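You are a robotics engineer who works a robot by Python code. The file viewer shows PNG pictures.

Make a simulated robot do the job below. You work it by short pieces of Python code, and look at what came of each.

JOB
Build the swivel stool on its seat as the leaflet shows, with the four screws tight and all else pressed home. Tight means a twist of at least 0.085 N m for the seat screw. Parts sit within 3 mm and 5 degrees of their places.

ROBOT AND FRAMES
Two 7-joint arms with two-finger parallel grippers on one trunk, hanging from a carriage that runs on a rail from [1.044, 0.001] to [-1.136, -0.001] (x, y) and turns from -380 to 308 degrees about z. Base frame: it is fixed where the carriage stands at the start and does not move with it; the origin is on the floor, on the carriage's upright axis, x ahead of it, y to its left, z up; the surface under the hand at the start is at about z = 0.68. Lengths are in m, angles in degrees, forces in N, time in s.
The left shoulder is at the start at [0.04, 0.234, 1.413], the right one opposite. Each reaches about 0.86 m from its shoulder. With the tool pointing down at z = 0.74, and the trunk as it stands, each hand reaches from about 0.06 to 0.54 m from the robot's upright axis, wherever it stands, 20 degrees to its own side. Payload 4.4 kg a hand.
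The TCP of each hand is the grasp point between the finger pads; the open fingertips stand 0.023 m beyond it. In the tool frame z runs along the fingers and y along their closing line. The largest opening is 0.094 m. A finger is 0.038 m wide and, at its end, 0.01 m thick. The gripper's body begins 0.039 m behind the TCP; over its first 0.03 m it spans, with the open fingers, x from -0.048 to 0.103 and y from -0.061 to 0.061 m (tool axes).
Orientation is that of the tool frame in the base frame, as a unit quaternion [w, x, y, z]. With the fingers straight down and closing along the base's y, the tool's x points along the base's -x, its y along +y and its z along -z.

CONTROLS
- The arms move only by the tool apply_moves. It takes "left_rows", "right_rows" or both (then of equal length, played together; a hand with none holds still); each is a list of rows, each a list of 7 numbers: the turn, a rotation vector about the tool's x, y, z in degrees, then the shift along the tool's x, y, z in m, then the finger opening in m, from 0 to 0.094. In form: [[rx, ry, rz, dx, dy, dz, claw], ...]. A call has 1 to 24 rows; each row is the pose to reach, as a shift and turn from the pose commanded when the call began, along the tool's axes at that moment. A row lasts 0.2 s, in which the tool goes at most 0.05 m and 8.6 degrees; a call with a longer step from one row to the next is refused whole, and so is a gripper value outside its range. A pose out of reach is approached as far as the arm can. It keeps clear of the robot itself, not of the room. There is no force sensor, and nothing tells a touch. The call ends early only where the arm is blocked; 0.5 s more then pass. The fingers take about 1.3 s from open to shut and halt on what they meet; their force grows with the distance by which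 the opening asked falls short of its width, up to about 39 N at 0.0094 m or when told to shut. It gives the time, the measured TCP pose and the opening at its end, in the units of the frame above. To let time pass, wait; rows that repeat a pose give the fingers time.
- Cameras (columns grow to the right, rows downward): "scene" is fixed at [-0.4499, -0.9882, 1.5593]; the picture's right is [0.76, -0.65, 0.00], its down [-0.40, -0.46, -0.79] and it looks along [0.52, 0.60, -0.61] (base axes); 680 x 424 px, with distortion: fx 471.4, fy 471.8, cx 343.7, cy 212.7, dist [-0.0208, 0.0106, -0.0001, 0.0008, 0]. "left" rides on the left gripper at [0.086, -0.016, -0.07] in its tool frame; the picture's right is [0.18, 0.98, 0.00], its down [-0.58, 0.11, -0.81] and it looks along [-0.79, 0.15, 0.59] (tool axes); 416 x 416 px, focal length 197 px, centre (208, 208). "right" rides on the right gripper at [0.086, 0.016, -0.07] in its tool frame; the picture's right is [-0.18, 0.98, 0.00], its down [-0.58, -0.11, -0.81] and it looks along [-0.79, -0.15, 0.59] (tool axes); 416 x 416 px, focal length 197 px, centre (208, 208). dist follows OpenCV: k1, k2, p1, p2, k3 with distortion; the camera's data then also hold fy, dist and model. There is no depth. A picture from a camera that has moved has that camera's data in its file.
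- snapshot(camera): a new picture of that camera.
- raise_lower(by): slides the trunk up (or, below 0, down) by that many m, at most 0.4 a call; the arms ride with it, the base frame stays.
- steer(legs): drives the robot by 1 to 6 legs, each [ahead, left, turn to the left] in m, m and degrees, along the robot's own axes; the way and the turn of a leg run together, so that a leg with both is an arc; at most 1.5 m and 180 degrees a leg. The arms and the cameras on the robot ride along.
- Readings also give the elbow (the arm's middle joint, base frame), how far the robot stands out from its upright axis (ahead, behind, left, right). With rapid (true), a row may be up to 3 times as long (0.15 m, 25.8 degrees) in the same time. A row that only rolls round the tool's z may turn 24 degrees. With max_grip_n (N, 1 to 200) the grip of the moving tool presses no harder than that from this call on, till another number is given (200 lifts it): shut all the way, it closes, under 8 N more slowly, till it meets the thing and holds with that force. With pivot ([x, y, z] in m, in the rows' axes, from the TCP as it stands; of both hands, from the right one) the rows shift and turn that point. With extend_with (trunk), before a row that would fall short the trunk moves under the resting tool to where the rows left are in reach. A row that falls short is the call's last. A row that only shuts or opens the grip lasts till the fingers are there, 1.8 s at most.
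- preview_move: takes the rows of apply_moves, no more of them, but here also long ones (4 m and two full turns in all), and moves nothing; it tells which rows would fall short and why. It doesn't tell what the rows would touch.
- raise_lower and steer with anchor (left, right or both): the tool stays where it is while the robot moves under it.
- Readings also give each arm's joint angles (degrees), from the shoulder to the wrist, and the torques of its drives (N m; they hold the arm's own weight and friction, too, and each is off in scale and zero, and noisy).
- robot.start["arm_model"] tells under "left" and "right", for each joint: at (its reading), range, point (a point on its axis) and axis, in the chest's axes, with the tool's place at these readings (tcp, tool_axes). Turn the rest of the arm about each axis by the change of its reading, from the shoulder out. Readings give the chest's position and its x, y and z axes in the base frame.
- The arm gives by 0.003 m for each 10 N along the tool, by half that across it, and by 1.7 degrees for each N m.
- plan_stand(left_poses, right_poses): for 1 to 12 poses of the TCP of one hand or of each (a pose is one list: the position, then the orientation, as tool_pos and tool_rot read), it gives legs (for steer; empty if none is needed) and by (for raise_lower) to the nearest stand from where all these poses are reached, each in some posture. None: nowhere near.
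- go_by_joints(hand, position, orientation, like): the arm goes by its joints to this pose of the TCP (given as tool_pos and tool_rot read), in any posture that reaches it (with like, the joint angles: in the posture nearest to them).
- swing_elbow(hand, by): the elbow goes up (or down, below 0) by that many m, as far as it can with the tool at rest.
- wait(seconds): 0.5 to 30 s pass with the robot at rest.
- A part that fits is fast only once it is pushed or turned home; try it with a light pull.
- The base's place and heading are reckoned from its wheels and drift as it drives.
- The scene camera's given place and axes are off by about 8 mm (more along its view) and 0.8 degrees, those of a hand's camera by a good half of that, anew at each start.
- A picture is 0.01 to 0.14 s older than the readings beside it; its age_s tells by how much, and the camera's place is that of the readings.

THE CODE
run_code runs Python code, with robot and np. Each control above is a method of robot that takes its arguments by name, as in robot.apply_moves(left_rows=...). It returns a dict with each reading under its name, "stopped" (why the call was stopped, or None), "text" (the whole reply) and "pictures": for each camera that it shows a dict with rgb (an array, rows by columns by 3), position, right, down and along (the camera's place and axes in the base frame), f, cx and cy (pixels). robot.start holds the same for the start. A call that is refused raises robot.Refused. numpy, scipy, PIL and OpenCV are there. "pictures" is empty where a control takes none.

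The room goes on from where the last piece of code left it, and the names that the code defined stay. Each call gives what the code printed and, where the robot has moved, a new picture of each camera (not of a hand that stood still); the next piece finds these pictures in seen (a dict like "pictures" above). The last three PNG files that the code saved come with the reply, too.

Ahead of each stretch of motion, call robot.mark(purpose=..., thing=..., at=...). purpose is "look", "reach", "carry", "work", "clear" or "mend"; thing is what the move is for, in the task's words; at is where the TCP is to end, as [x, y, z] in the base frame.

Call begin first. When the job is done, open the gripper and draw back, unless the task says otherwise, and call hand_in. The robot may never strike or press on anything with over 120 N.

Request:
begin()

```text
The code runs in /workdir/runs/start0.
t: 0.0
left_tool_pos: [0.448, -0.0209, 0.9394]
left_tool_rot: [-0.001, 0.0, 1.0, 0.0]
left_gripper_width: 0.094
left_joint angles: [18.1, -8.4, -33.1, 81.1, 3.1, -100.8, 34.5]
left_joint torques: [14.49, -7.52, 2.66, 6.29, 0.11, 0.12, -0.1]
left_elbow: [0.1788, 0.1622, 1.0686]
right_tool_pos: [0.3045, -0.4071, 0.9716]
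right_tool_rot: [-0.001, -0.001, 1.0, -0.002]
right_gripper_width: 0.094
right_joint angles: [-11.5, 62.5, -20.3, 117.0, 49.9, -76.7, 34.0]
right_joint torques: [6.01, 12.88, 5.92, 4.33, 0.02, -0.16, -0.06]
right_elbow: [0.0278, -0.5607, 1.2282]
trunk travel left (down, up): [-0.55, 0.22]
robot x, y, heading: [0.0022, -0.0024, -0.1]
stands out: [0.502, 0.094, 0.299, 0.645]
chest position: [-0.0001, -0.0006, 1.4132]
chest axes: [[1.0, 0.0, 0.0], [0.0, 1.0, 0.0], [0.0, 0.0, 1.0]]
at 0 s; pictures: scene, right, left
```

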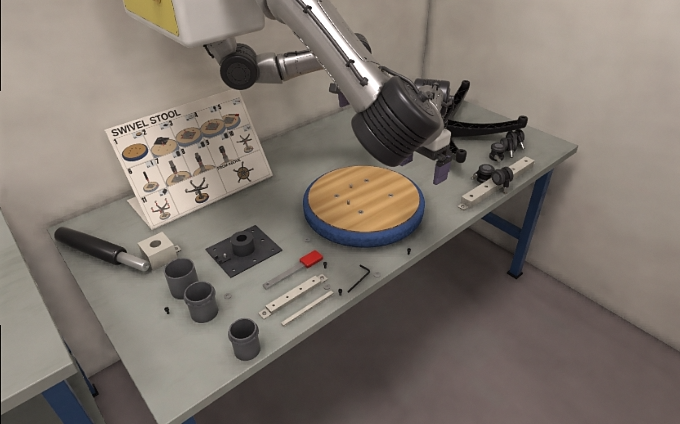

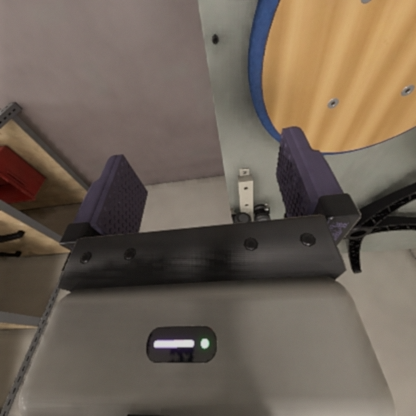

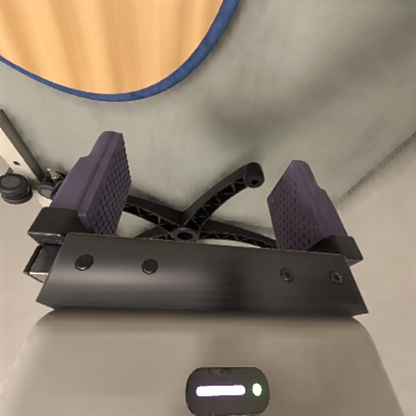

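```python
import cv2, json
from PIL import Image
print(robot.start.keys())
print(robot.start['text'])
p=robot.start['pictures']
for k,v in p.items():
    print(k,{a:(b if a!='rgb' else b.shape) for a,b in v.items()})
print(robot.start['arm_model'])
def crop(im,x0,y0,x1,y1,s,name):
    c=im[y0:y1,x0:x1]
    c=cv2.resize(c,None,fx=s,fy=s,interpolation=cv2.INTER_CUBIC)
    Image.fromarray(c).save(name)
sc=p['scene']['rgb']
crop(sc,95,80,285,235,6,'a.png')
crop(sc,40,210,380,380,4,'b.png')
crop(sc,290,60,600,270,4,'c.png')
```

```text
dict_keys(['stopped', 'text', 't', 'left_tool_pos', 'left_tool_rot', 'left_gripper_width', 'left_joint angles', 'left_joint torques', 'left_elbow', 'right_tool_pos', 'right_tool_rot', 'right_gripper_width', 'right_joint angles', 'right_joint torques', 'right_elbow', 'trunk travel left (down, up)', 'robot x, y, heading', 'stands out', 'chest position', 'chest axes', 'pictures', 'arm_model'])
t: 0.0
left_tool_pos: [0.448, -0.0209, 0.9394]
left_tool_rot: [-0.001, 0.0, 1.0, 0.0]
left_gripper_width: 0.094
left_joint angles: [18.1, -8.4, -33.1, 81.1, 3.1, -100.8, 34.5]
left_joint torques: [14.49, -7.52, 2.66, 6.29, 0.11, 0.12, -0.1]
left_elbow: [0.1788, 0.1622, 1.0686]
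right_tool_pos: [0.3045, -0.4071, 0.9716]
right_tool_rot: [-0.001, -0.001, 1.0, -0.002]
right_gripper_width: 0.094
right_joint angles: [-11.5, 62.5, -20.3, 117.0, 49.9, -76.7, 34.0]
right_joint torques: [6.01, 12.88, 5.92, 4.33, 0.02, -0.16, -0.06]
right_elbow: [0.0278, -0.5607, 1.2282]
trunk travel left (down, up): [-0.55, 0.22]
robot x, y, heading: [0.0022, -0.0024, -0.1]
stands out: [0.502, 0.094, 0.299, 0.645]
chest position: [-0.0001, -0.0006, 1.4132]
chest axes: [[1.0, 0.0, 0.0], [0.0, 1.0, 0.0], [0.0, 0.0, 1.0]]
scene {'position': array([-0.4499, -0.9882,  1.5593]), 'right': array([ 0.7586, -0.6516,  0.    ]), 'down': array([-0.397 , -0.4622, -0.7929]), 'along': array([ 0.5166,  0.6015, -0.6093]), 'f': 471.4, 'cx': 343.7, 'cy': 212.7, 'fy': 471.8, 'dist': array([-0.0208,  0.0106, -0.0001,  0.0008,  0.    ]), 'model': 'radial', 'age_s': 0.042, 'rgb': (424, 680, 3)}
right {'position': array([ 0.2189, -0.3912,  1.0422]), 'right': array([ 1.842e-01,  9.828e-01, -8.000e-04]), 'down': array([ 0.5806, -0.1082,  0.807 ]), 'along': array([ 0.7931, -0.1491, -0.5906]), 'f': 197.2, 'cx': 208.0, 'cy': 208.0, 'age_s': 0.024, 'rgb': (416, 416, 3)}
left {'position': array([ 0.361 , -0.0362,  1.0102]), 'right': array([-1.831e-01,  9.831e-01, -2.000e-04]), 'down': array([0.5805, 0.1083, 0.8071]), 'along': array([ 0.7935,  0.1476, -0.5905]), 'f': 197.2, 'cx': 208.0, 'cy': 208.0, 'age_s': 0.025, 'rgb': (416, 416, 3)}
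{'left': {'at': [18.08, -8.4, -33.14, 81.15, 3.11, -100.79, 34.53], 'range': [[-66.0, 170.0], [-23.0, 147.0], [-147.0, 147.0], [2.0, 144.0], [-164.0, 164.0], [-115.0, 115.0], [-172.0, 172.0]], 'point': [[0.04, 0.1614, 0.0], [0.04, 0.2344, 0.0], [0.0745, 0.2179, -0.1056], [0.1791, 0.1627, -0.3417], [0.2692, 0.1028, -0.3529], [0.4483, -0.0204, -0.3115], [0.4483, -0.0204, -0.3665]], 'axis': [[0.0, -1.0, 0.0], [0.9506, 0.0, 0.3103], [-0.307, 0.1461, 0.9404], [-0.5576, -0.8284, -0.0533], [-0.8093, 0.5568, -0.1871], [-0.5668, -0.8238, 0.0], [0.0001, 0.0, 1.0]], 'slides': [False, False, False, False, False, False, False], 'tcp': [0.4483, -0.0204, -0.4735], 'tool_axes': [[-1.0, 0.0, 0.0001], [0.0, 1.0, 0.0], [-0.0001, 0.0, -1.0]]}, 'right': {'at': [-11.5, 62.46, -20.29, 116.97, 49.95, -76.74, 34.0], 'range': [[-66.0, 170.0], [-23.0, 147.0], [-147.0, 147.0], [2.0, 144.0], [-164.0, 164.0], [-115.0, 115.0], [-172.0, 172.0]], 'point': [[0.04, -0.1614, 0.0], [0.04, -0.2343, 0.0], [0.0296, -0.334, -0.0509], [0.0323, -0.5614, -0.1849], [0.1259, -0.5271, -0.2284], [0.3043, -0.4064, -0.2793], [0.3043, -0.4065, -0.3343]], 'axis': [[0.0, -1.0, 0.0], [-0.9799, 0.0, 0.1995], [-0.0922, -0.8867, -0.453], [0.5057, -0.4336, 0.7458], [0.8063, 0.5451, -0.2298], [0.5603, -0.8283, 0.0013], [0.0003, -0.0013, -1.0]], 'slides': [False, False, False, False, False, False, False], 'tcp': [0.3044, -0.4066, -0.4413], 'tool_axes': [[-1.0, -0.0013, -0.0003], [-0.0013, 1.0, -0.0013], [0.0003, -0.0013, -1.0]]}}
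at 0 s; pictures: a.png, b.png, c.png
```

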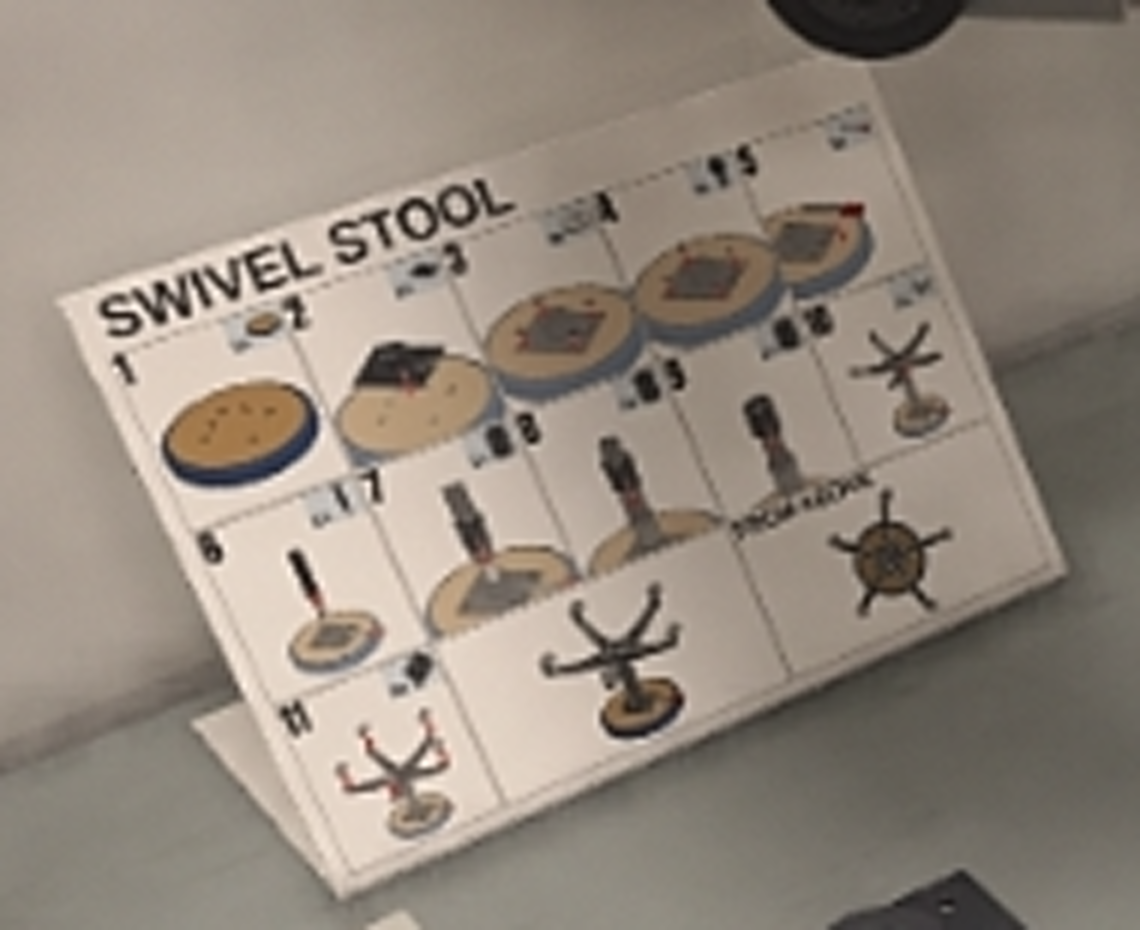

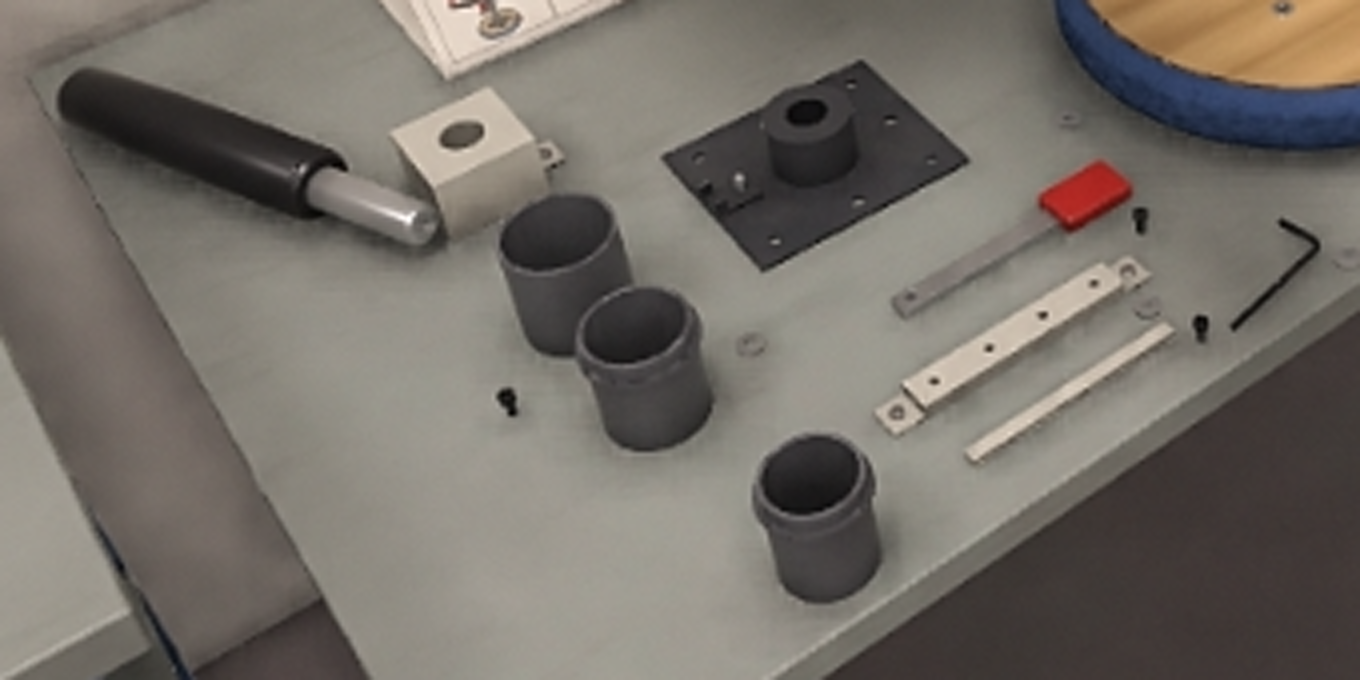

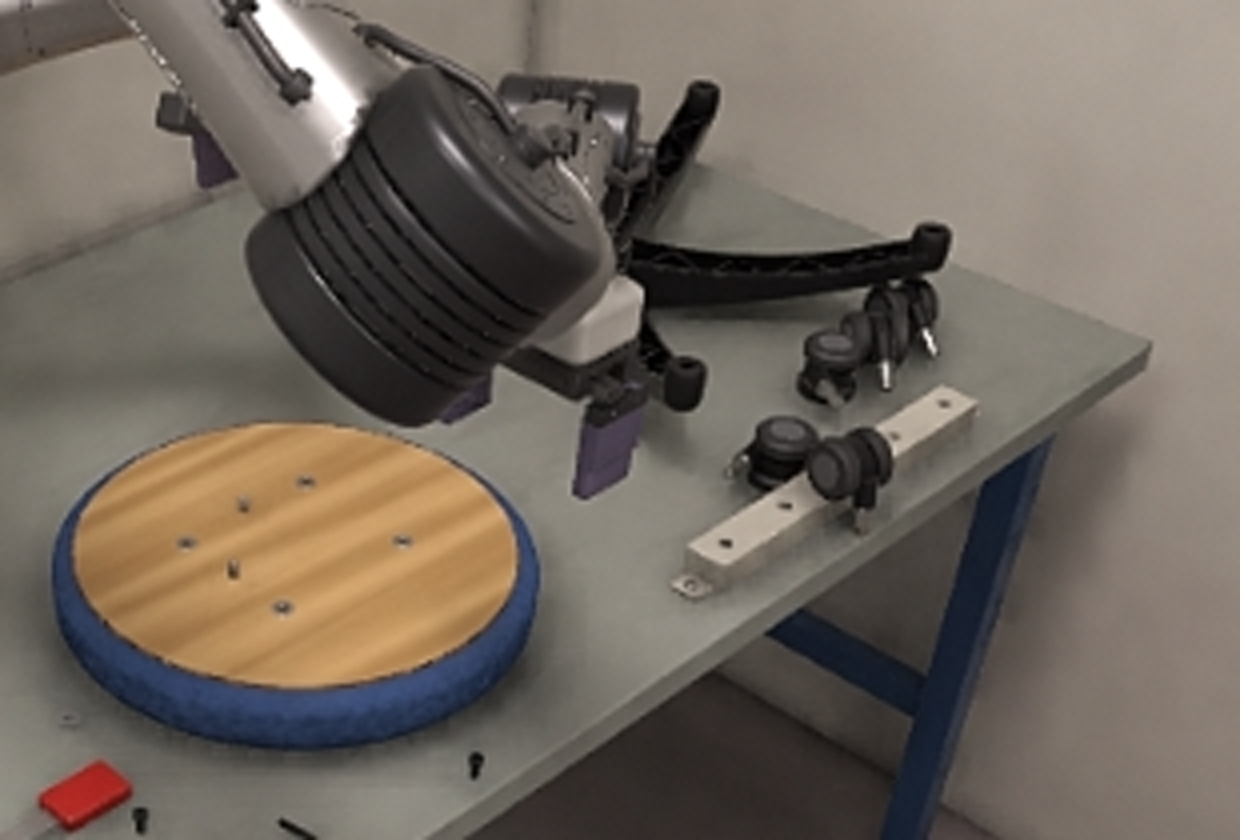

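```python
from scipy.spatial.transform import Rotation as Rot
import time
def cam_R(c): return np.array([c['right'],c['down'],c['along']]).T
def Kmat(c): return np.array([[c['f'],0,c['cx']],[0,c.get('fy',c['f']),c['cy']],[0,0,1.]])
def ray(c,u,v):
    if 'dist' in c:
        x,y=cv2.undistortPoints(np.array([[[u,v]]],float),Kmat(c),np.array(c['dist']))[0,0]
    else:
        x,y=(u-c['cx'])/c['f'],(v-c['cy'])/c['f']
    d=cam_R(c)@np.array([x,y,1.]); return d/np.linalg.norm(d)
def onz(c,u,v,z):
    d=ray(c,u,v); o=np.array(c['position']); return o+d*(z-o[2])/d[2]
def proj(c,P):
    P=np.atleast_2d(np.array(P,float))
    q=(P-np.array(c['position']))@cam_R(c)
    uv,_=cv2.projectPoints(q,np.zeros(3),np.zeros(3),Kmat(c),np.array(c.get('dist',np.zeros(5)),float))
    return uv[:,0,:]
S0=p['scene']
pts={'table FL':(160,437),'table BL':(48,228),'table FR':(578,146),'table BR':(465,101),
'screw1':(166.5,311),'screw2':(325,265),'screw3':(340.3,292),'screw4':(409,251),
'w1':(227.7,296),'w2':(307,240),'w3':(327,287),'w4':(376.5,274.5),
'plate a':(205.5,249),'plate b':(255,225),'plate c':(282.5,250),'plate d':(231,277.5),
'lever hole':(267.5,284.5),'lever handle':(311,259),
'leaf L':(152,229),'leaf R':(273,176),'key end':(348.5,292),'key bend':(369.5,271),'key short':(360,265),
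'bar L':(264,313),'bar R':(322,278),'thin L':(282,325),'thin R':(333,292),
'cyl top':(58,234),'cyl rod':(147,266),'block':(157,255),'cov1':(183,290),'cov2':(203,312),'cov3':(247,350),
'cast bar L':(462,206)}
for k,(u,v) in pts.items(): print(k,onz(S0,u,v,0.68).round(3))
a=robot.snapshot(camera='scene')['pictures']['scene']['rgb'].astype(float)
b=robot.snapshot(camera='scene')['pictures']['scene']['rgb'].astype(float)
print(np.abs(a-b).mean(), np.abs(a-sc).mean())
```

```text
table FL [-0.425 -0.423  0.68 ]
table BL [-0.417  0.394  0.68 ]
table FR [ 1.234 -0.383  0.68 ]
table BR [1.233 0.146 0.68 ]
screw1 [-0.283 -0.137  0.68 ]
screw2 [ 0.108 -0.262  0.68 ]
screw3 [ 0.076 -0.362  0.68 ]
screw4 [ 0.319 -0.37   0.68 ]
w1 [-0.146 -0.19   0.68 ]
w2 [ 0.133 -0.149  0.68 ]
w3 [ 0.062 -0.327  0.68 ]
w4 [ 0.188 -0.377  0.68 ]
plate a [-0.105  0.005  0.68 ]
plate b [0.057 0.006 0.68 ]
plate c [ 0.056 -0.138  0.68 ]
plate d [-0.107 -0.139  0.68 ]
lever hole [-0.049 -0.222  0.68 ]
lever handle [ 0.094 -0.219  0.68 ]
leaf L [-0.183  0.188  0.68 ]
leaf R [0.246 0.193 0.68 ]
key end [ 0.092 -0.376  0.68 ]
key bend [ 0.183 -0.356  0.68 ]
key short [ 0.179 -0.323  0.68 ]
bar L [-0.107 -0.295  0.68 ]
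bar R [ 0.072 -0.294  0.68 ]
thin L [-0.095 -0.353  0.68 ]
thin R [ 0.062 -0.351  0.68 ]
cyl top [-0.402  0.345  0.68 ]
cyl rod [-0.257  0.046  0.68 ]
block [-0.218  0.07   0.68 ]
cov1 [-0.222 -0.098  0.68 ]
cov2 [-0.217 -0.197  0.68 ]
cov3 [-0.194 -0.36   0.68 ]
cast bar L [ 0.598 -0.335  0.68 ]
0.8061817887532371 0.8077494913059563
at 0 s; pictures: none, as the robot has not moved
```

```python
def avg(cam,n=8):
    ims=[robot.snapshot(camera=cam)['pictures'][cam] for i in range(n)]
    c=dict(ims[-1]); c['rgb']=np.clip(np.mean([i['rgb'] for i in ims],0)+0.5,0,255).astype(np.uint8); return c
t0=time.time()
S0=avg('scene',12); print(time.time()-t0)
R0=avg('right',6); L0=avg('left',6)
sc=S0['rgb']
A=onz(S0,152,229.5,0.68);B=onz(S0,273,176,0.68)
for (u,v),P in (((104,130),A),((237,89),B)):
    d=ray(S0,u,v);o=S0['position']; Q=o+d*(P[0]-o[0])/d[0]; print(P,Q,np.linalg.norm(Q-P),np.degrees(np.arctan2(Q[1]-P[1],Q[2]-P[2])))
def gam(im,g=0.6): return (255*(im/255.)**g).astype(np.uint8)
crop(gam(sc),440,70,560,220,7,'a.png')
crop(gam(sc),150,200,420,370,5,'b.png')
crop(gam(L0['rgb']),0,80,300,260,4,'c.png')
```

```text
6.537202835083008
[-0.18429615  0.18538006  0.68      ] [-0.18429615  0.37282145  0.93064315] 0.31297965764292346 36.79067126042333
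[0.24641349 0.19255312 0.68      ] [0.24641349 0.36330718 0.93724953] 0.30876248188925287 33.57494231351544
at 0 s; pictures: a.png, b.png, c.png
```

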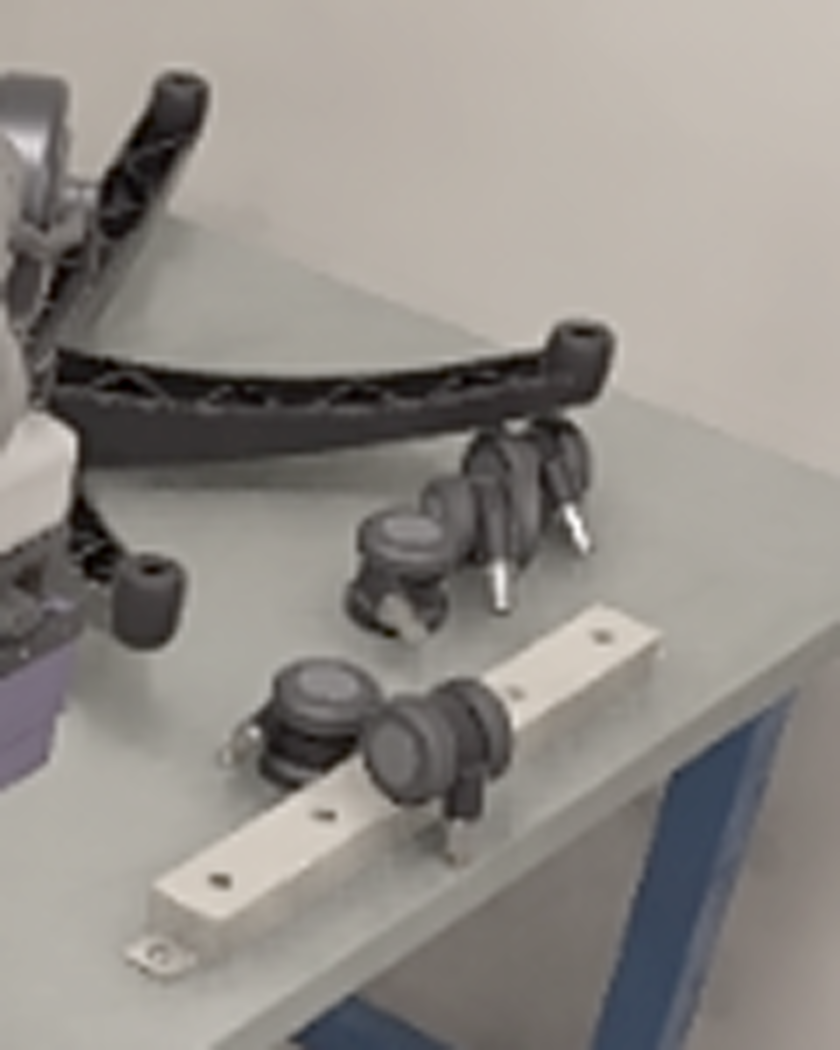

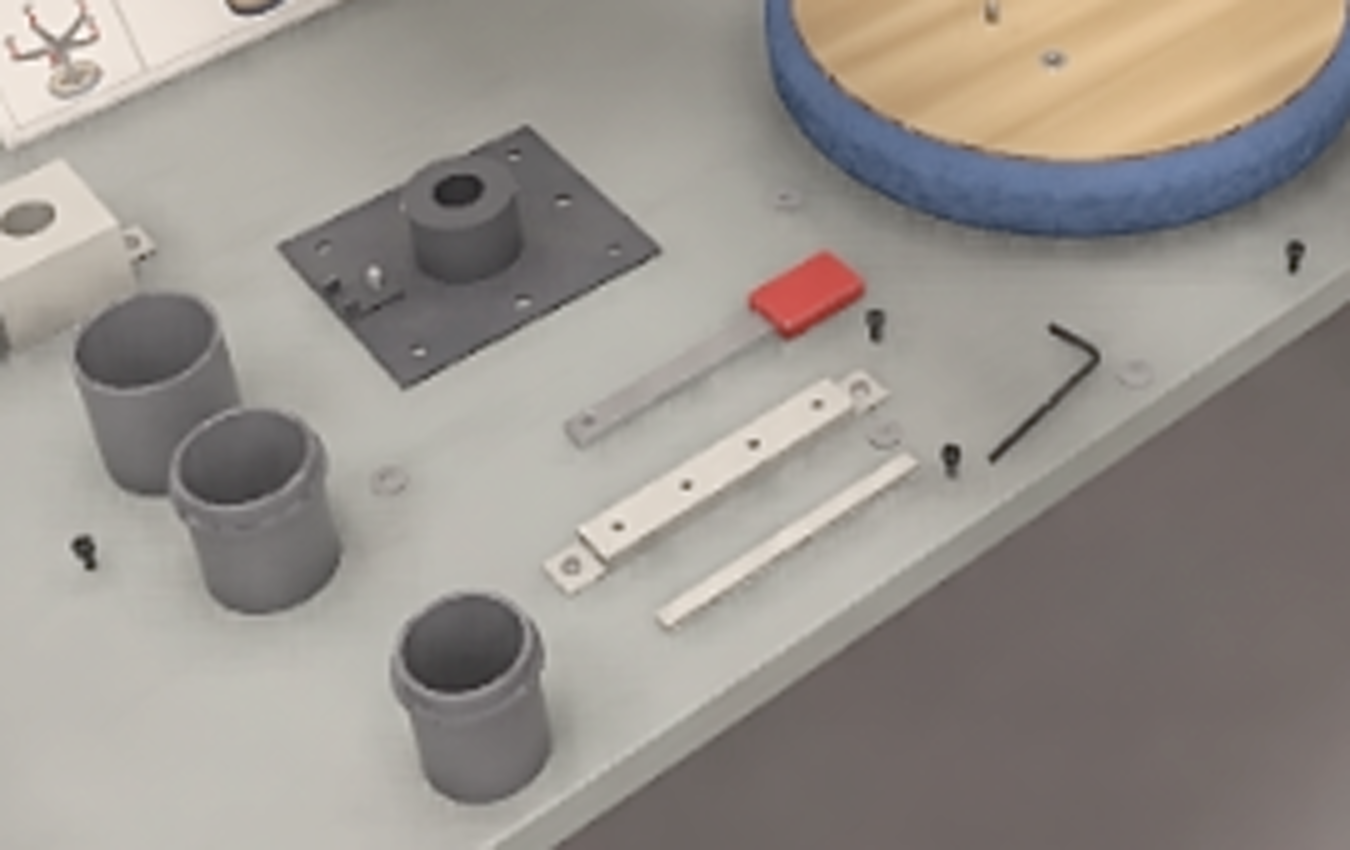

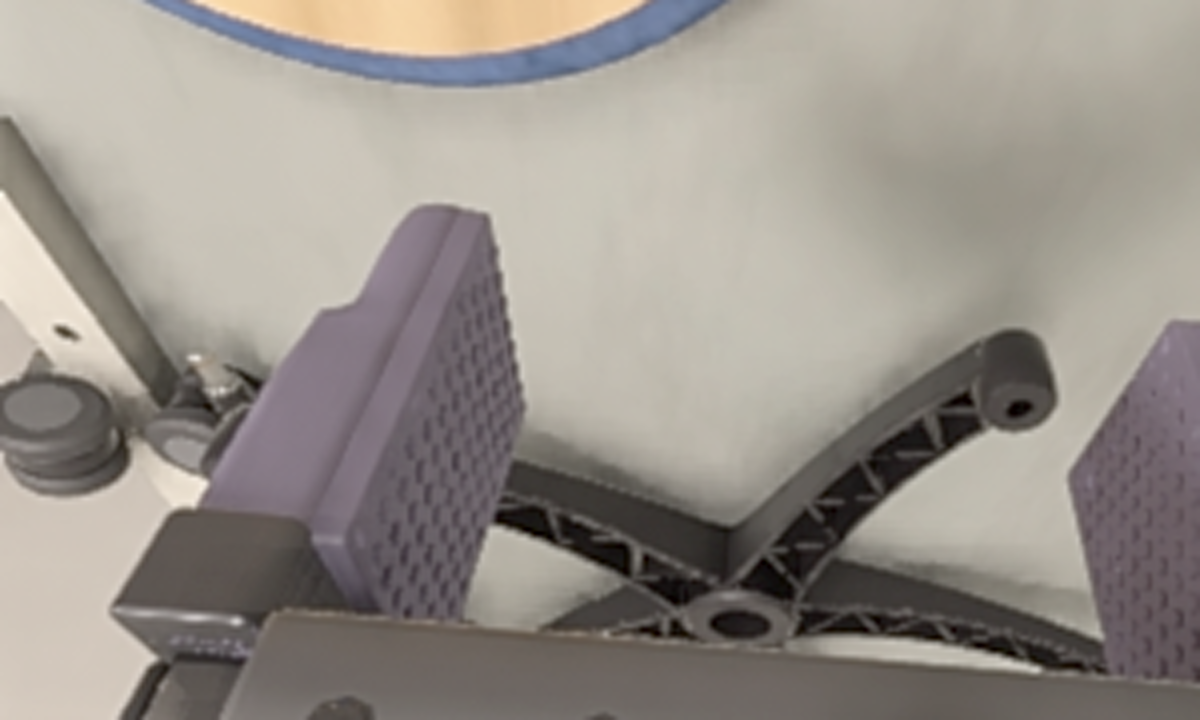

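```python
def q2R(q): return Rot.from_quat([q[1],q[2],q[3],q[0]]).as_matrix()
def R2q(R):
    x,y,z,w=Rot.from_matrix(R).as_quat(); return [w,x,y,z]
def Rz(a): return Rot.from_euler('z',a,degrees=True).as_matrix()
def Ry(a): return Rot.from_euler('y',a,degrees=True).as_matrix()
def Rx(a): return Rot.from_euler('x',a,degrees=True).as_matrix()
D0=np.diag([-1.,1,-1])
def RD(psi,tilt=0,roll=0):
    # psi: heading of the tool's -x (camera's look); tilt>0: fingers swing toward that heading
    return Rz(psi)@Ry(-tilt)@Rx(roll)@D0
last=dict(robot.start)
CMD={h:[np.array(last[h+'_tool_pos']),q2R(last[h+'_tool_rot']),0.094] for h in('left','right')}
def meas(h): return np.array(last[h+'_tool_pos']),q2R(last[h+'_tool_rot'])
def row(h,P,R,g):
    P0,R0_,_=CMD[h]
    return list(np.degrees(Rot.from_matrix(R0_.T@R).as_rotvec()))+list(R0_.T@(np.array(P)-P0))+[float(g)]
def prev(h,poses):
    r=robot.preview_move(**{h+'_rows':[row(h,P,R,CMD[h][2]) for P,R in poses]}); return r
r=prev('left',[([0.2,0.2,1.0],RD(45)),([0.03,0.286,0.98],RD(80))]); print(r)
r=prev('right',[([0.1,-0.1,1.0],RD(45)),([0.03,0.26,0.96],RD(100))]); print(r)
for uv in ((100,375),(125,360),(520,272),(600,310),(680,345),(95,390)): print(uv,onz(S0,*uv,0).round(3))
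for k,uv in dict(i1=(366.5,180.5),i2=(390.5,195.5),i3=(360.5,212),i4=(336.5,196),p1=(351,187),p2=(348.5,204)).items(): print(k,onz(S0,*uv,0.725).round(3))
print('R cam',onz(R0,333,103,0.725),onz(R0,408,91,0.725))
```

```text
{'stopped': None, 'text': 'left hand would fall short: row 2 (row 2: joint 4 at its end (1 is at the shoulder); short by 0.132 m and 24.0 degrees; the last pose is in reach with the trunk moved by 0.05 m; with extend_with the robot looks for a place from which the rows are in reach)', 'left hand would fall short': 'row 2 (row 2: joint 4 at its end (1 is at the shoulder); short by 0.132 m and 24.0 degrees; the last pose is in reach with the trunk moved by 0.05 m; with extend_with the robot looks for a place from which the rows are in reach)', 'pictures': {}}
{'stopped': None, 'text': "right hand would fall short: row 2 (row 2: the arm would meet the robot's body; short by 0.093 m and 14.0 degrees; no clear posture reaches the last pose from here; with extend_with the robot looks for a place from which the rows are in reach)", 'right hand would fall short': "row 2 (row 2: the arm would meet the robot's body; short by 0.093 m and 14.0 degrees; no clear posture reaches the last pose from here; with extend_with the robot looks for a place from which the rows are in reach)", 'pictures': {}}
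(100, 375) [-0.479  0.389  0.   ]
(125, 360) [-0.382  0.393  0.   ]
(520, 272) [ 1.201 -0.331  0.   ]
(600, 310) [ 1.26  -0.686  0.   ]
(680, 345) [ 1.326 -0.983  0.   ]
(95, 390) [-0.514  0.337  0.   ]
i1 [ 0.422 -0.084  0.725]
i2 [ 0.422 -0.192  0.725]
i3 [ 0.297 -0.194  0.725]
i4 [ 0.295 -0.087  0.725]
p1 [ 0.361 -0.08   0.725]
p2 [ 0.296 -0.142  0.725]
R cam [ 0.4055651  -0.22604833  0.725     ] [ 0.40723894 -0.12093618  0.725     ]
at 0 s; pictures: scene
```

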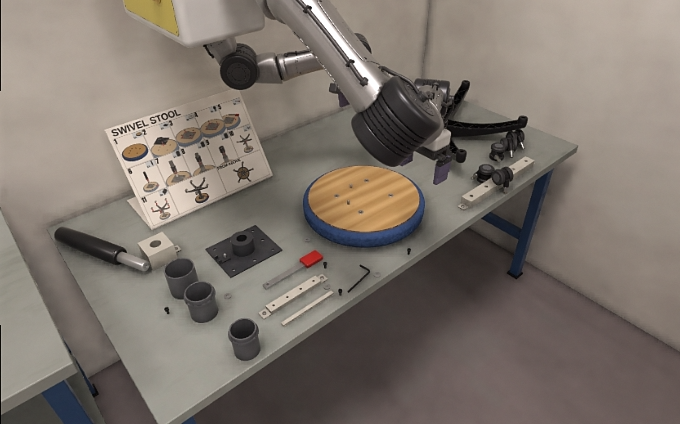

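```python
from scipy.spatial.transform import Slerp
LOG=[]
def upd(r):
    for k,v in r.items():
        if k not in('pictures','text'): last[k]=v
    LOG.append({k:v for k,v in r.items() if k!='pictures'})
def resync(h):
    P,R=meas(h); CMD[h][0]=P; CMD[h][1]=R
def ang(Ra,Rb): return np.degrees(np.linalg.norm(Rot.from_matrix(Ra.T@Rb).as_rotvec()))
def yaw_of(R): return np.degrees(np.arctan2(R[1,1],R[0,1]))-90
def status(h):
    P,R=meas(h)
    print(h,'t',last['t'],'P',P.round(4),'err mm',((P-CMD[h][0])*1000).round(1),'rot err',np.degrees(Rot.from_matrix(R@CMD[h][1].T).as_rotvec()).round(2),'g',last[h+'_gripper_width'])
    print('   q',last[h+'_joint angles'],'tau',last[h+'_joint torques'],'elbow',last[h+'_elbow'])
def seg(a,b,v=0.045,w=8.0,n=None):
    Pa,Ra,ga=a;Pb,Rb,gb=b
    Pa=np.array(Pa,float);Pb=np.array(Pb,float)
    rv=Rot.from_matrix(Ra.T@Rb).as_rotvec()
    if n is None: n=max(1,int(np.ceil(max(np.linalg.norm(Pb-Pa)/v,np.degrees(np.linalg.norm(rv))/w)-1e-9)))
    return [(Pa+(Pb-Pa)*t,Ra@Rot.from_rotvec(rv*t).as_matrix(),ga+(gb-ga)*t) for t in np.arange(1,n+1)/n]
def W(P=None,R=None,g=None,v=0.045,w=8.0,n=None): return dict(P=P,R=R,g=g,v=v,w=w,n=n)
def plan(h,wps):
    cur=tuple(CMD[h]); out=[]
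    for k in wps:
        nx=(cur[0] if k['P'] is None else np.array(k['P'],float),cur[1] if k['R'] is None else k['R'],cur[2] if k['g'] is None else k['g'])
        out+=seg(cur,nx,k['v'],k['w'],k['n']); cur=nx
    return out
def check(h,poses):
    idx=np.unique(np.linspace(0,len(poses)-1,min(24,len(poses))).round().astype(int))
    r=robot.preview_move(**{h+'_rows':[row(h,*poses[i]) for i in idx]}); return r['text']
def play(left=None,right=None,quiet=False,**kw):
    ps={h:list(x) for h,x in(('left',left),('right',right)) if x}
    n=max(len(x) for x in ps.values())
    for h in ps: ps[h]+= [ps[h][-1]]*(n-len(ps[h]))
    nc=int(np.ceil(n/24)); cuts=np.linspace(0,n,nc+1).round().astype(int)
    for a,b in zip(cuts[:-1],cuts[1:]):
        r=robot.apply_moves(**{h+'_rows':[row(h,*x) for x in ps[h][a:b]] for h in ps},**kw); upd(r)
        if r['stopped']:
            print('STOPPED',r['text'])
            for h in ps: resync(h); CMD[h][2]=ps[h][b-1][2]
            return False
        for h in ps: CMD[h]=list(ps[h][b-1])
    if not quiet:
        for h in ps: status(h)
    return True
def go(h,*wps,**kw): return play(**{h:plan(h,wps)},**kw)
def drive(legs,**kw):
    r=robot.steer(legs=legs,**kw); upd(r); print(r['text']); resync('left'); resync('right'); return r
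def lift(by,**kw):
    r=robot.raise_lower(by=by,**kw); upd(r); print(r['text']); resync('left'); resync('right'); return r
PICS={}
def shot(h,name,n=4):
    c=avg(h,n)
    if h!='scene':
        c['P'],c['R']=meas(h); c['Pc'],c['Rc']=CMD[h][0].copy(),CMD[h][1].copy(); c['g']=last[h+'_gripper_width']
    c['hand']=h; PICS[name]=c; return c
def save(im,name,s=2): Image.fromarray(cv2.resize(im,None,fx=s,fy=s,interpolation=cv2.INTER_CUBIC)).save(name)
for nm,c,h in(('L0',L0,'left'),('R0',R0,'right')):
    c['P'],c['R']=meas(h); c['Pc'],c['Rc']=meas(h); c['hand']=h; c['g']=0.094; PICS[nm]=c
robot.mark(purpose='look',thing='leaflet',at=[0.045,0.265,0.986])
drive([[-0.28,0,0]])
Rl=Rz(90)@Ry(-10)@Rz(-10.6)@D0
Pl=np.array([0.03,0.165,1.04])-Rl@np.array([0.086,-0.016,-0.07]); print(Pl)
pl=plan('left',[W(Pl,Rl)]); print(len(pl),check('left',pl))
```

```text
t: 2.2
left_tool_pos: [0.1743, -0.0187, 0.9388]
left_tool_rot: [0.0, -0.001, 1.0, 0.0]
left_gripper_width: 0.094
left_joint angles: [18.1, -8.4, -33.1, 81.1, 3.1, -100.8, 34.5]
left_joint torques: [14.29, -8.12, 2.81, 6.66, 0.02, 0.12, 0.0]
left_elbow: [-0.0955, 0.1621, 1.0719]
right_tool_pos: [0.0319, -0.4067, 0.972]
right_tool_rot: [0.0, -0.003, 1.0, -0.001]
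right_gripper_width: 0.094
right_joint angles: [-11.5, 62.5, -20.3, 117.0, 49.9, -76.7, 34.0]
right_joint torques: [5.74, 12.6, 6.07, 4.37, 0.01, -0.08, -0.04]
right_elbow: [-0.2414, -0.5627, 1.228]
trunk travel left (down, up): [-0.55, 0.22]
robot x, y, heading: [-0.2736, 0.0009, 0.2]
stands out: [0.502, 0.094, 0.299, 0.645]
chest position: [-0.2741, -0.0001, 1.4132]
chest axes: [[1.0, 0.004, -0.0002], [-0.004, 1.0, 0.0], [0.0002, 0.0, 1.0]]
[0.03009285 0.26330208 0.98625345]
10 every row is in reach
at 2 s; pictures: scene, right, left
```

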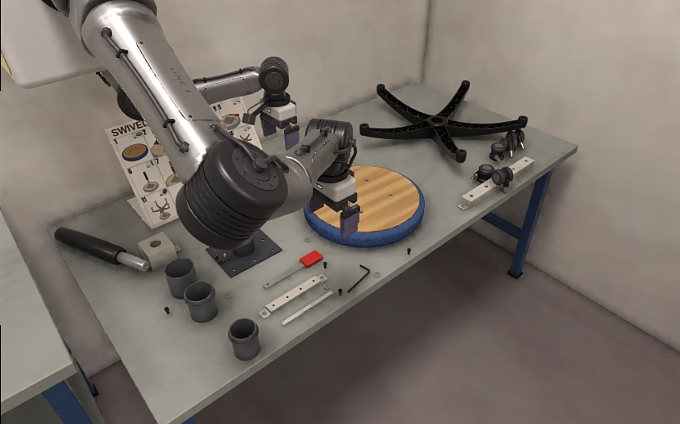

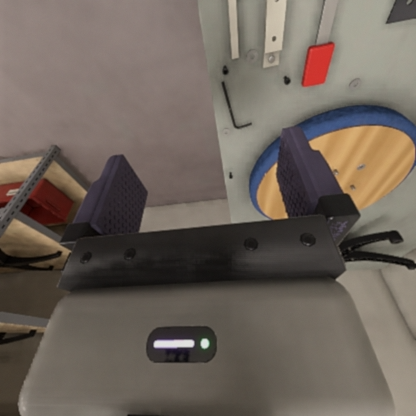

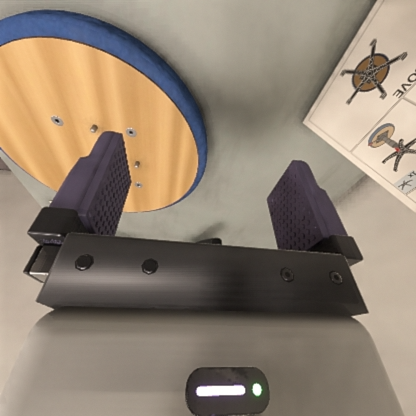

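```python
L1=shot('left','L1'); R1=shot('right','R1'); S1=shot('scene','S1',10)
print('leaflet corner',onz(L1,303,122,0.68))
ok=play(left=pl[:7])
L2=shot('left','L2'); save(L2['rgb'][::-1,::-1],'a.png',3)
```

```text
leaflet corner [0.24346271 0.16596673 0.68      ]
left t 4.2 P [0.0713 0.1802 0.9749] err mm [-2.1  1.5  2.9] rot err [-0.08 -0.09 -0.  ] g 0.094
   q [-5.1, -0.3, -12.9, 117.6, -9.3, -112.4, 64.6] tau [8.34, -2.11, 2.06, 6.11, -0.15, -0.01, -0.13] elbow [-0.2382, 0.228, 1.0374]
at 4 s; pictures: scene, left, a.png
```

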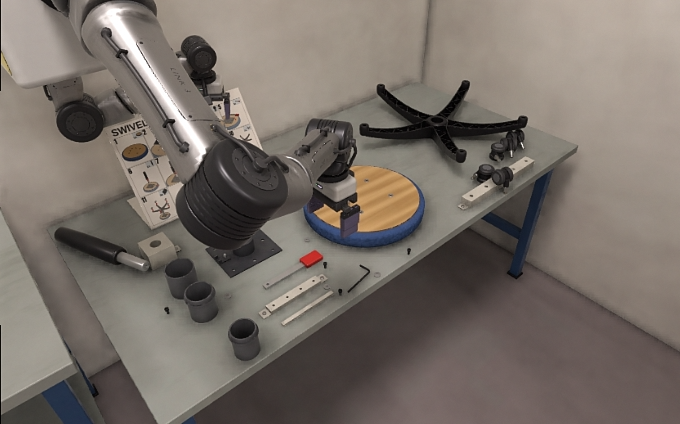

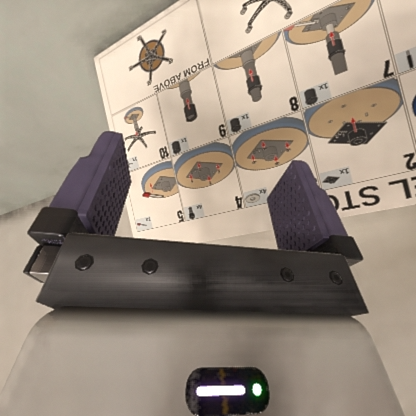

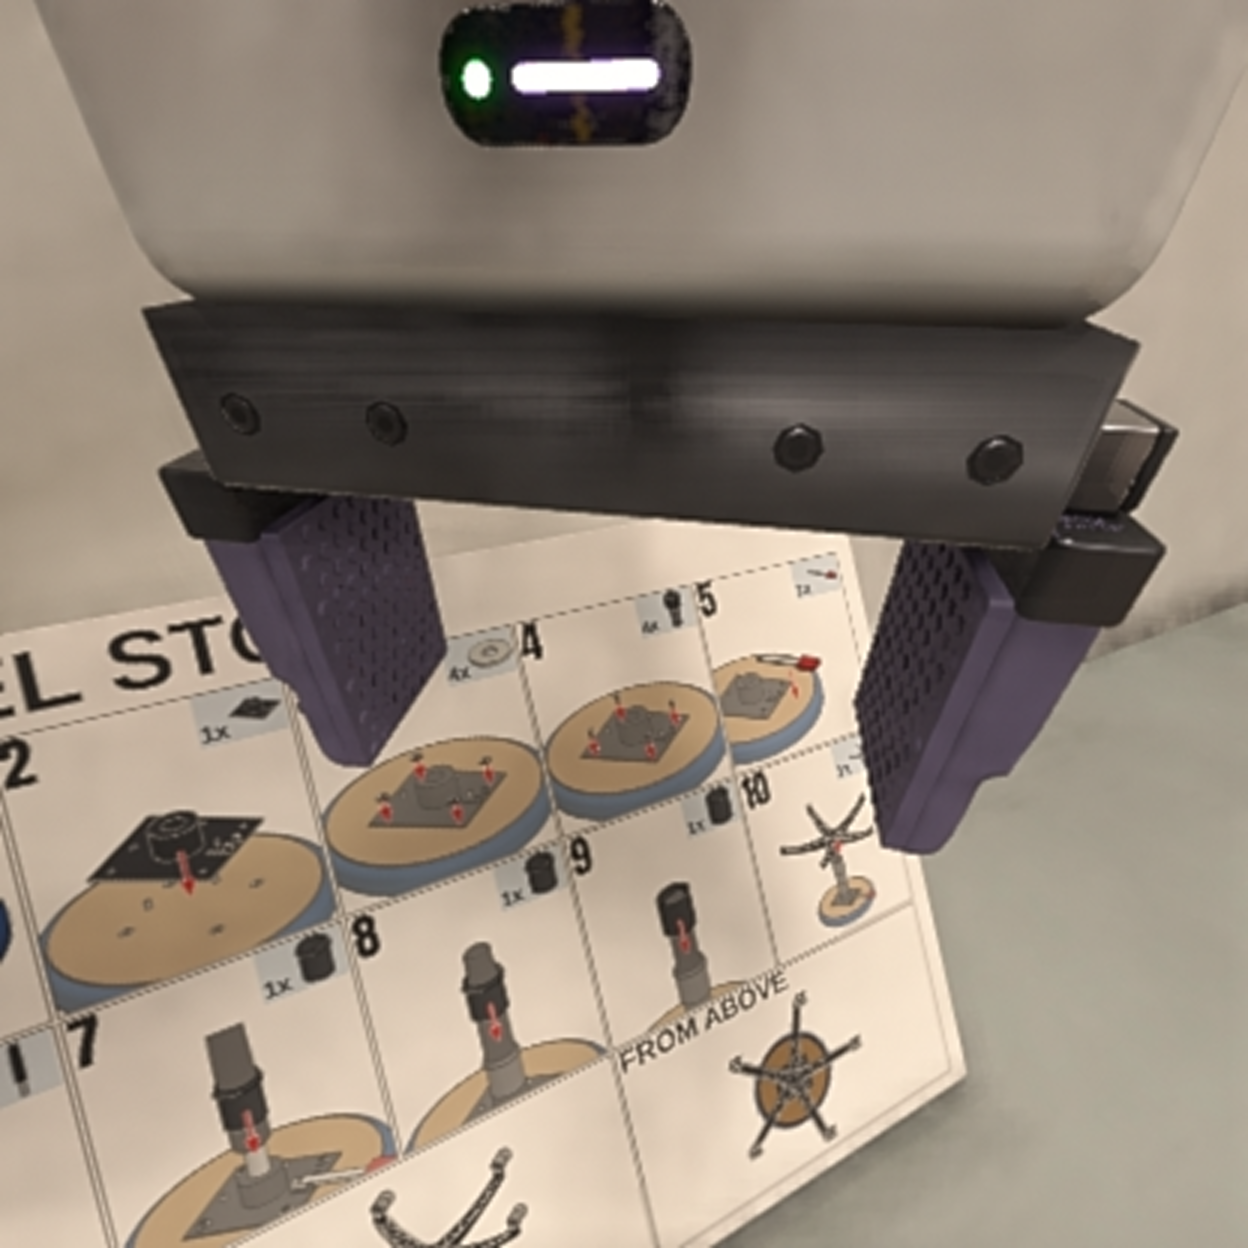

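```python
r=robot.snapshot(camera='left'); print(r['text'])
L2=shot('left','L2',12)
print('wall',onz(L2,49,196,0.68),onz(L2,1,213,0.68),'corner',onz(L2,94,57,0.68))
def rectify(c,O,ex,ey,w,h,res):
    xs=np.arange(0,w,res);ys=np.arange(0,h,res)
    X,Y=np.meshgrid(xs,ys)
    P=np.array(O)+X[...,None]*np.array(ex)+Y[...,None]*np.array(ey)
    q=(P-c['position'])@cam_R(c)
    x=q[...,0]/q[...,2];y=q[...,1]/q[...,2]
    if 'dist' in c:
        k1,k2,p1,p2,k3=c['dist'];r2=x*x+y*y;f=1+k1*r2+k2*r2*r2
        x,y=x*f+2*p1*x*y+p2*(r2+2*x*x),y*f+p1*(r2+2*y*y)+2*p2*x*y
    u=(c['f']*x+c['cx']).astype(np.float32);v=(c.get('fy',c['f'])*y+c['cy']).astype(np.float32)
    u[q[...,2]<=0]=-10
    return cv2.remap(c['rgb'],u,v,cv2.INTER_CUBIC)
sl=np.array([0,np.sin(np.radians(35)),np.cos(np.radians(35))])
O=np.array([-0.19,0.166,0.68])+sl*0.29
Image.fromarray(rectify(L2,O+[0.06,0,0],[1,0,0],-sl,0.38,0.29,0.00025)).save('a.png')
Image.fromarray(rectify(L2,O+[0.08,0,0]-sl*0.09,[1,0,0],-sl,0.27,0.11,0.00018)).save('b.png')
```

```text
taken
wall [0.70676484 0.37920826 0.68      ] [0.97692255 0.3767619  0.68      ] corner [0.24679604 0.16436012 0.68      ]
at 4 s; pictures: a.png, b.png
```

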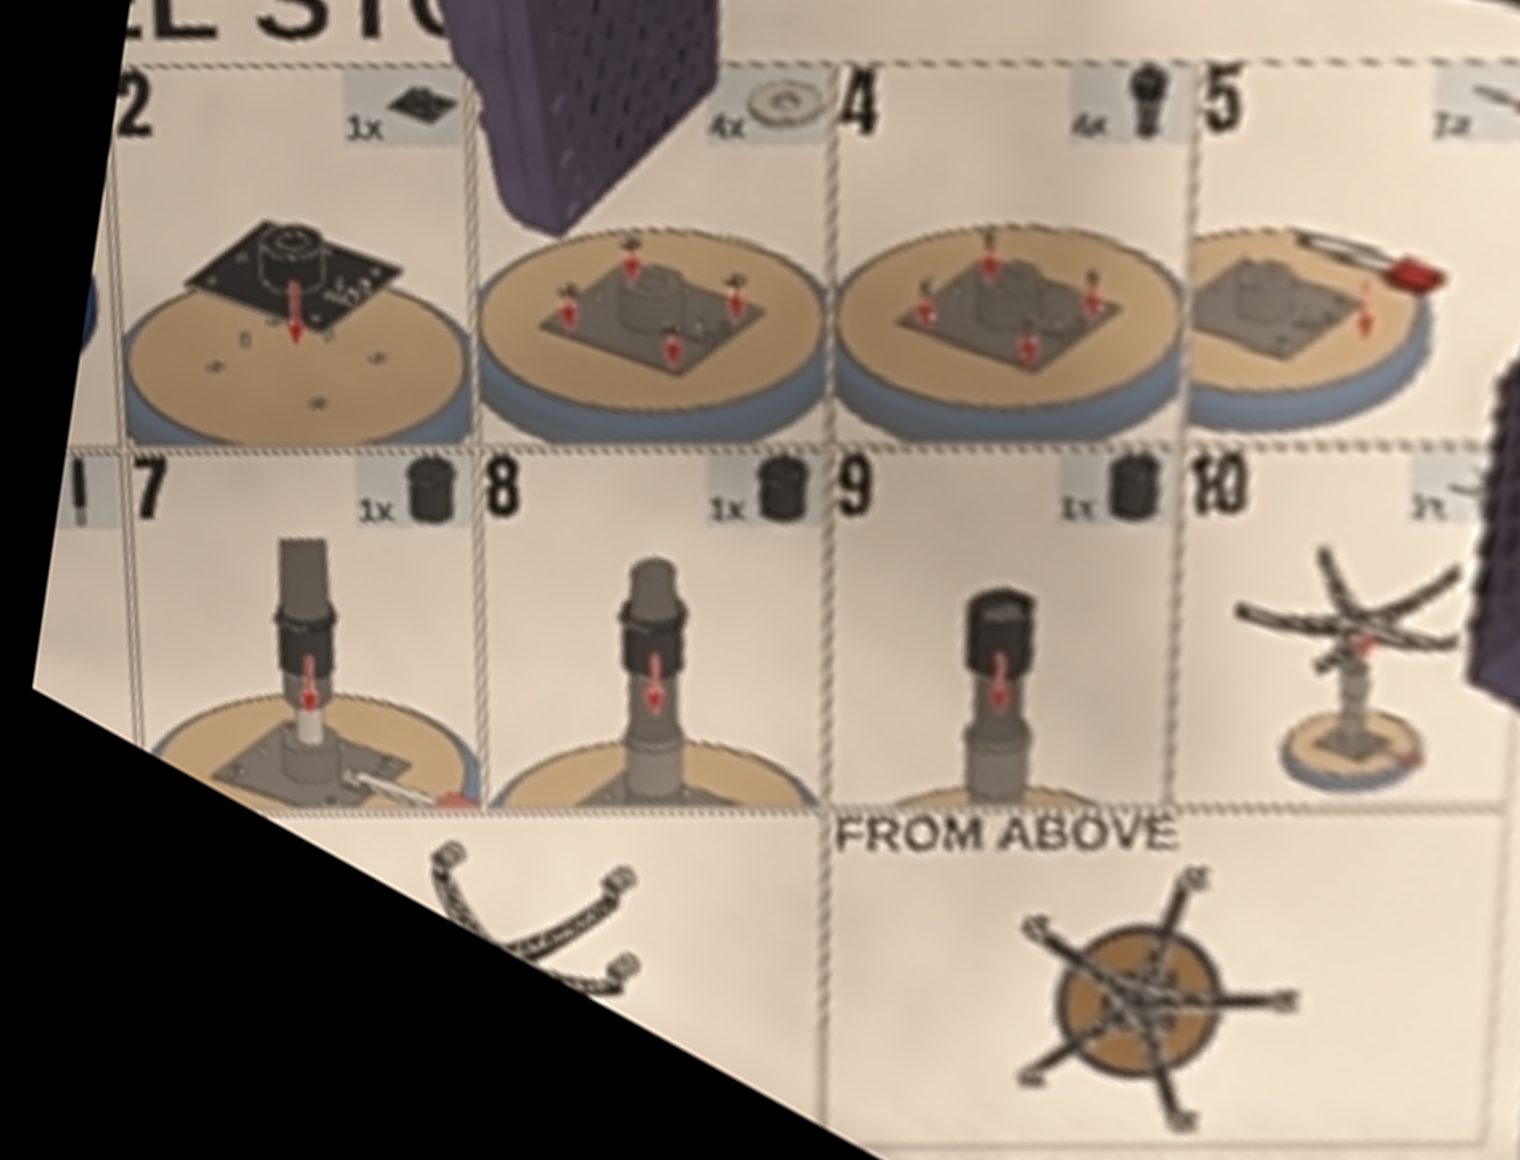

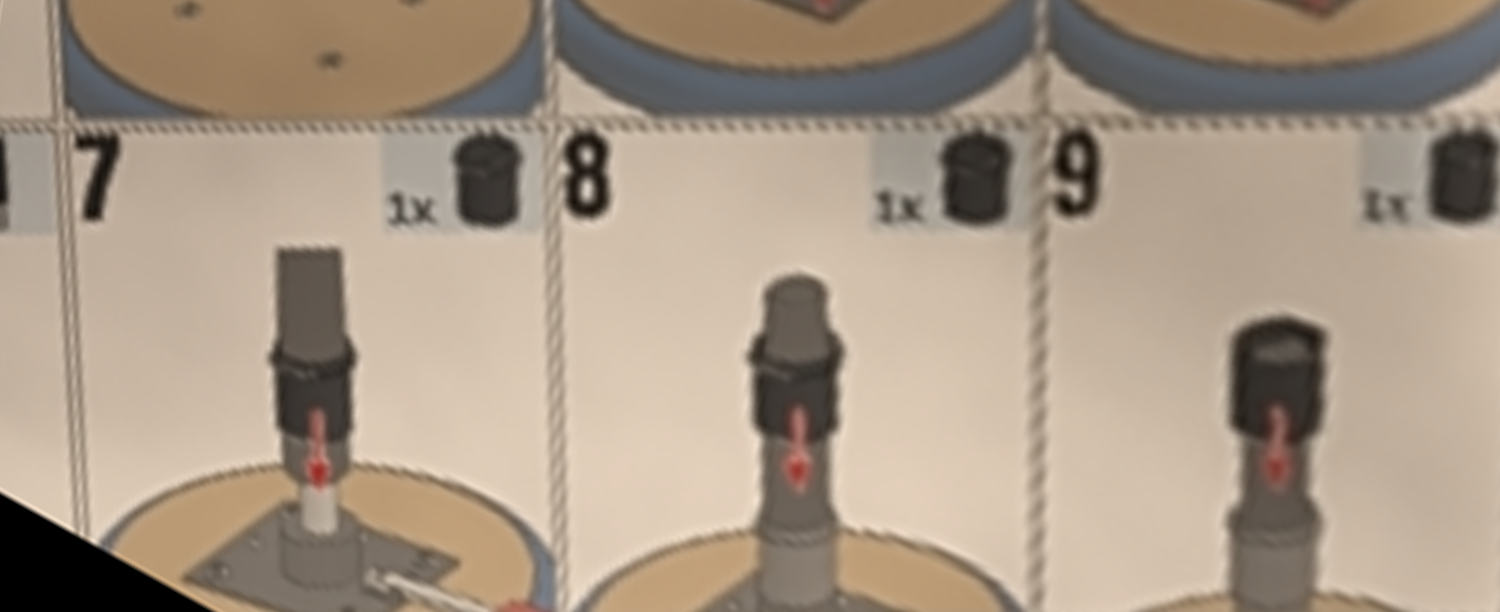

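```python
print(LOG[-1]['text'])
print({k:v for k,v in r.items() if k!='pictures'})
save(gam(R1['rgb'][0:230,190:416]),'a.png',6)
save(gam(L1['rgb'][0:230,0:226]),'b.png',6)
save(gam(R0['rgb'][0:230,190:416]),'c.png',6)
```

```text
t: 4.2
left_tool_pos: [0.0713, 0.1802, 0.9749]
left_tool_rot: [0.041, -0.465, 0.883, 0.048]
left_gripper_width: 0.094
left_joint angles: [-5.1, -0.3, -12.9, 117.6, -9.3, -112.4, 64.6]
left_joint torques: [8.34, -2.11, 2.06, 6.11, -0.15, -0.01, -0.13]
left_elbow: [-0.2382, 0.228, 1.0374]
right_tool_pos: [0.0318, -0.4068, 0.9722]
right_tool_rot: [0.0, -0.003, 1.0, -0.001]
right_gripper_width: 0.094
right_joint angles: [-11.5, 62.5, -20.3, 117.0, 50.0, -76.7, 34.0]
right_joint torques: [6.34, 12.67, 5.87, 4.35, 0.04, -0.17, -0.06]
right_elbow: [-0.2386, -0.5591, 1.2284]
left joints allow a turn about the tool's z of: [330.0, -30.0]
trunk travel left (down, up): [-0.55, 0.22]
robot x, y, heading: [-0.2741, 0.0009, 0.2]
stands out: [0.409, 0.094, 0.292, 0.645]
chest position: [-0.2743, -0.0002, 1.413]
chest axes: [[1.0, 0.004, 0.0001], [-0.004, 1.0, -0.0001], [-0.0001, 0.0001, 1.0]]
{'stopped': None, 'text': 'taken', 'taken': ''}
at 4 s; pictures: a.png, b.png, c.png
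```

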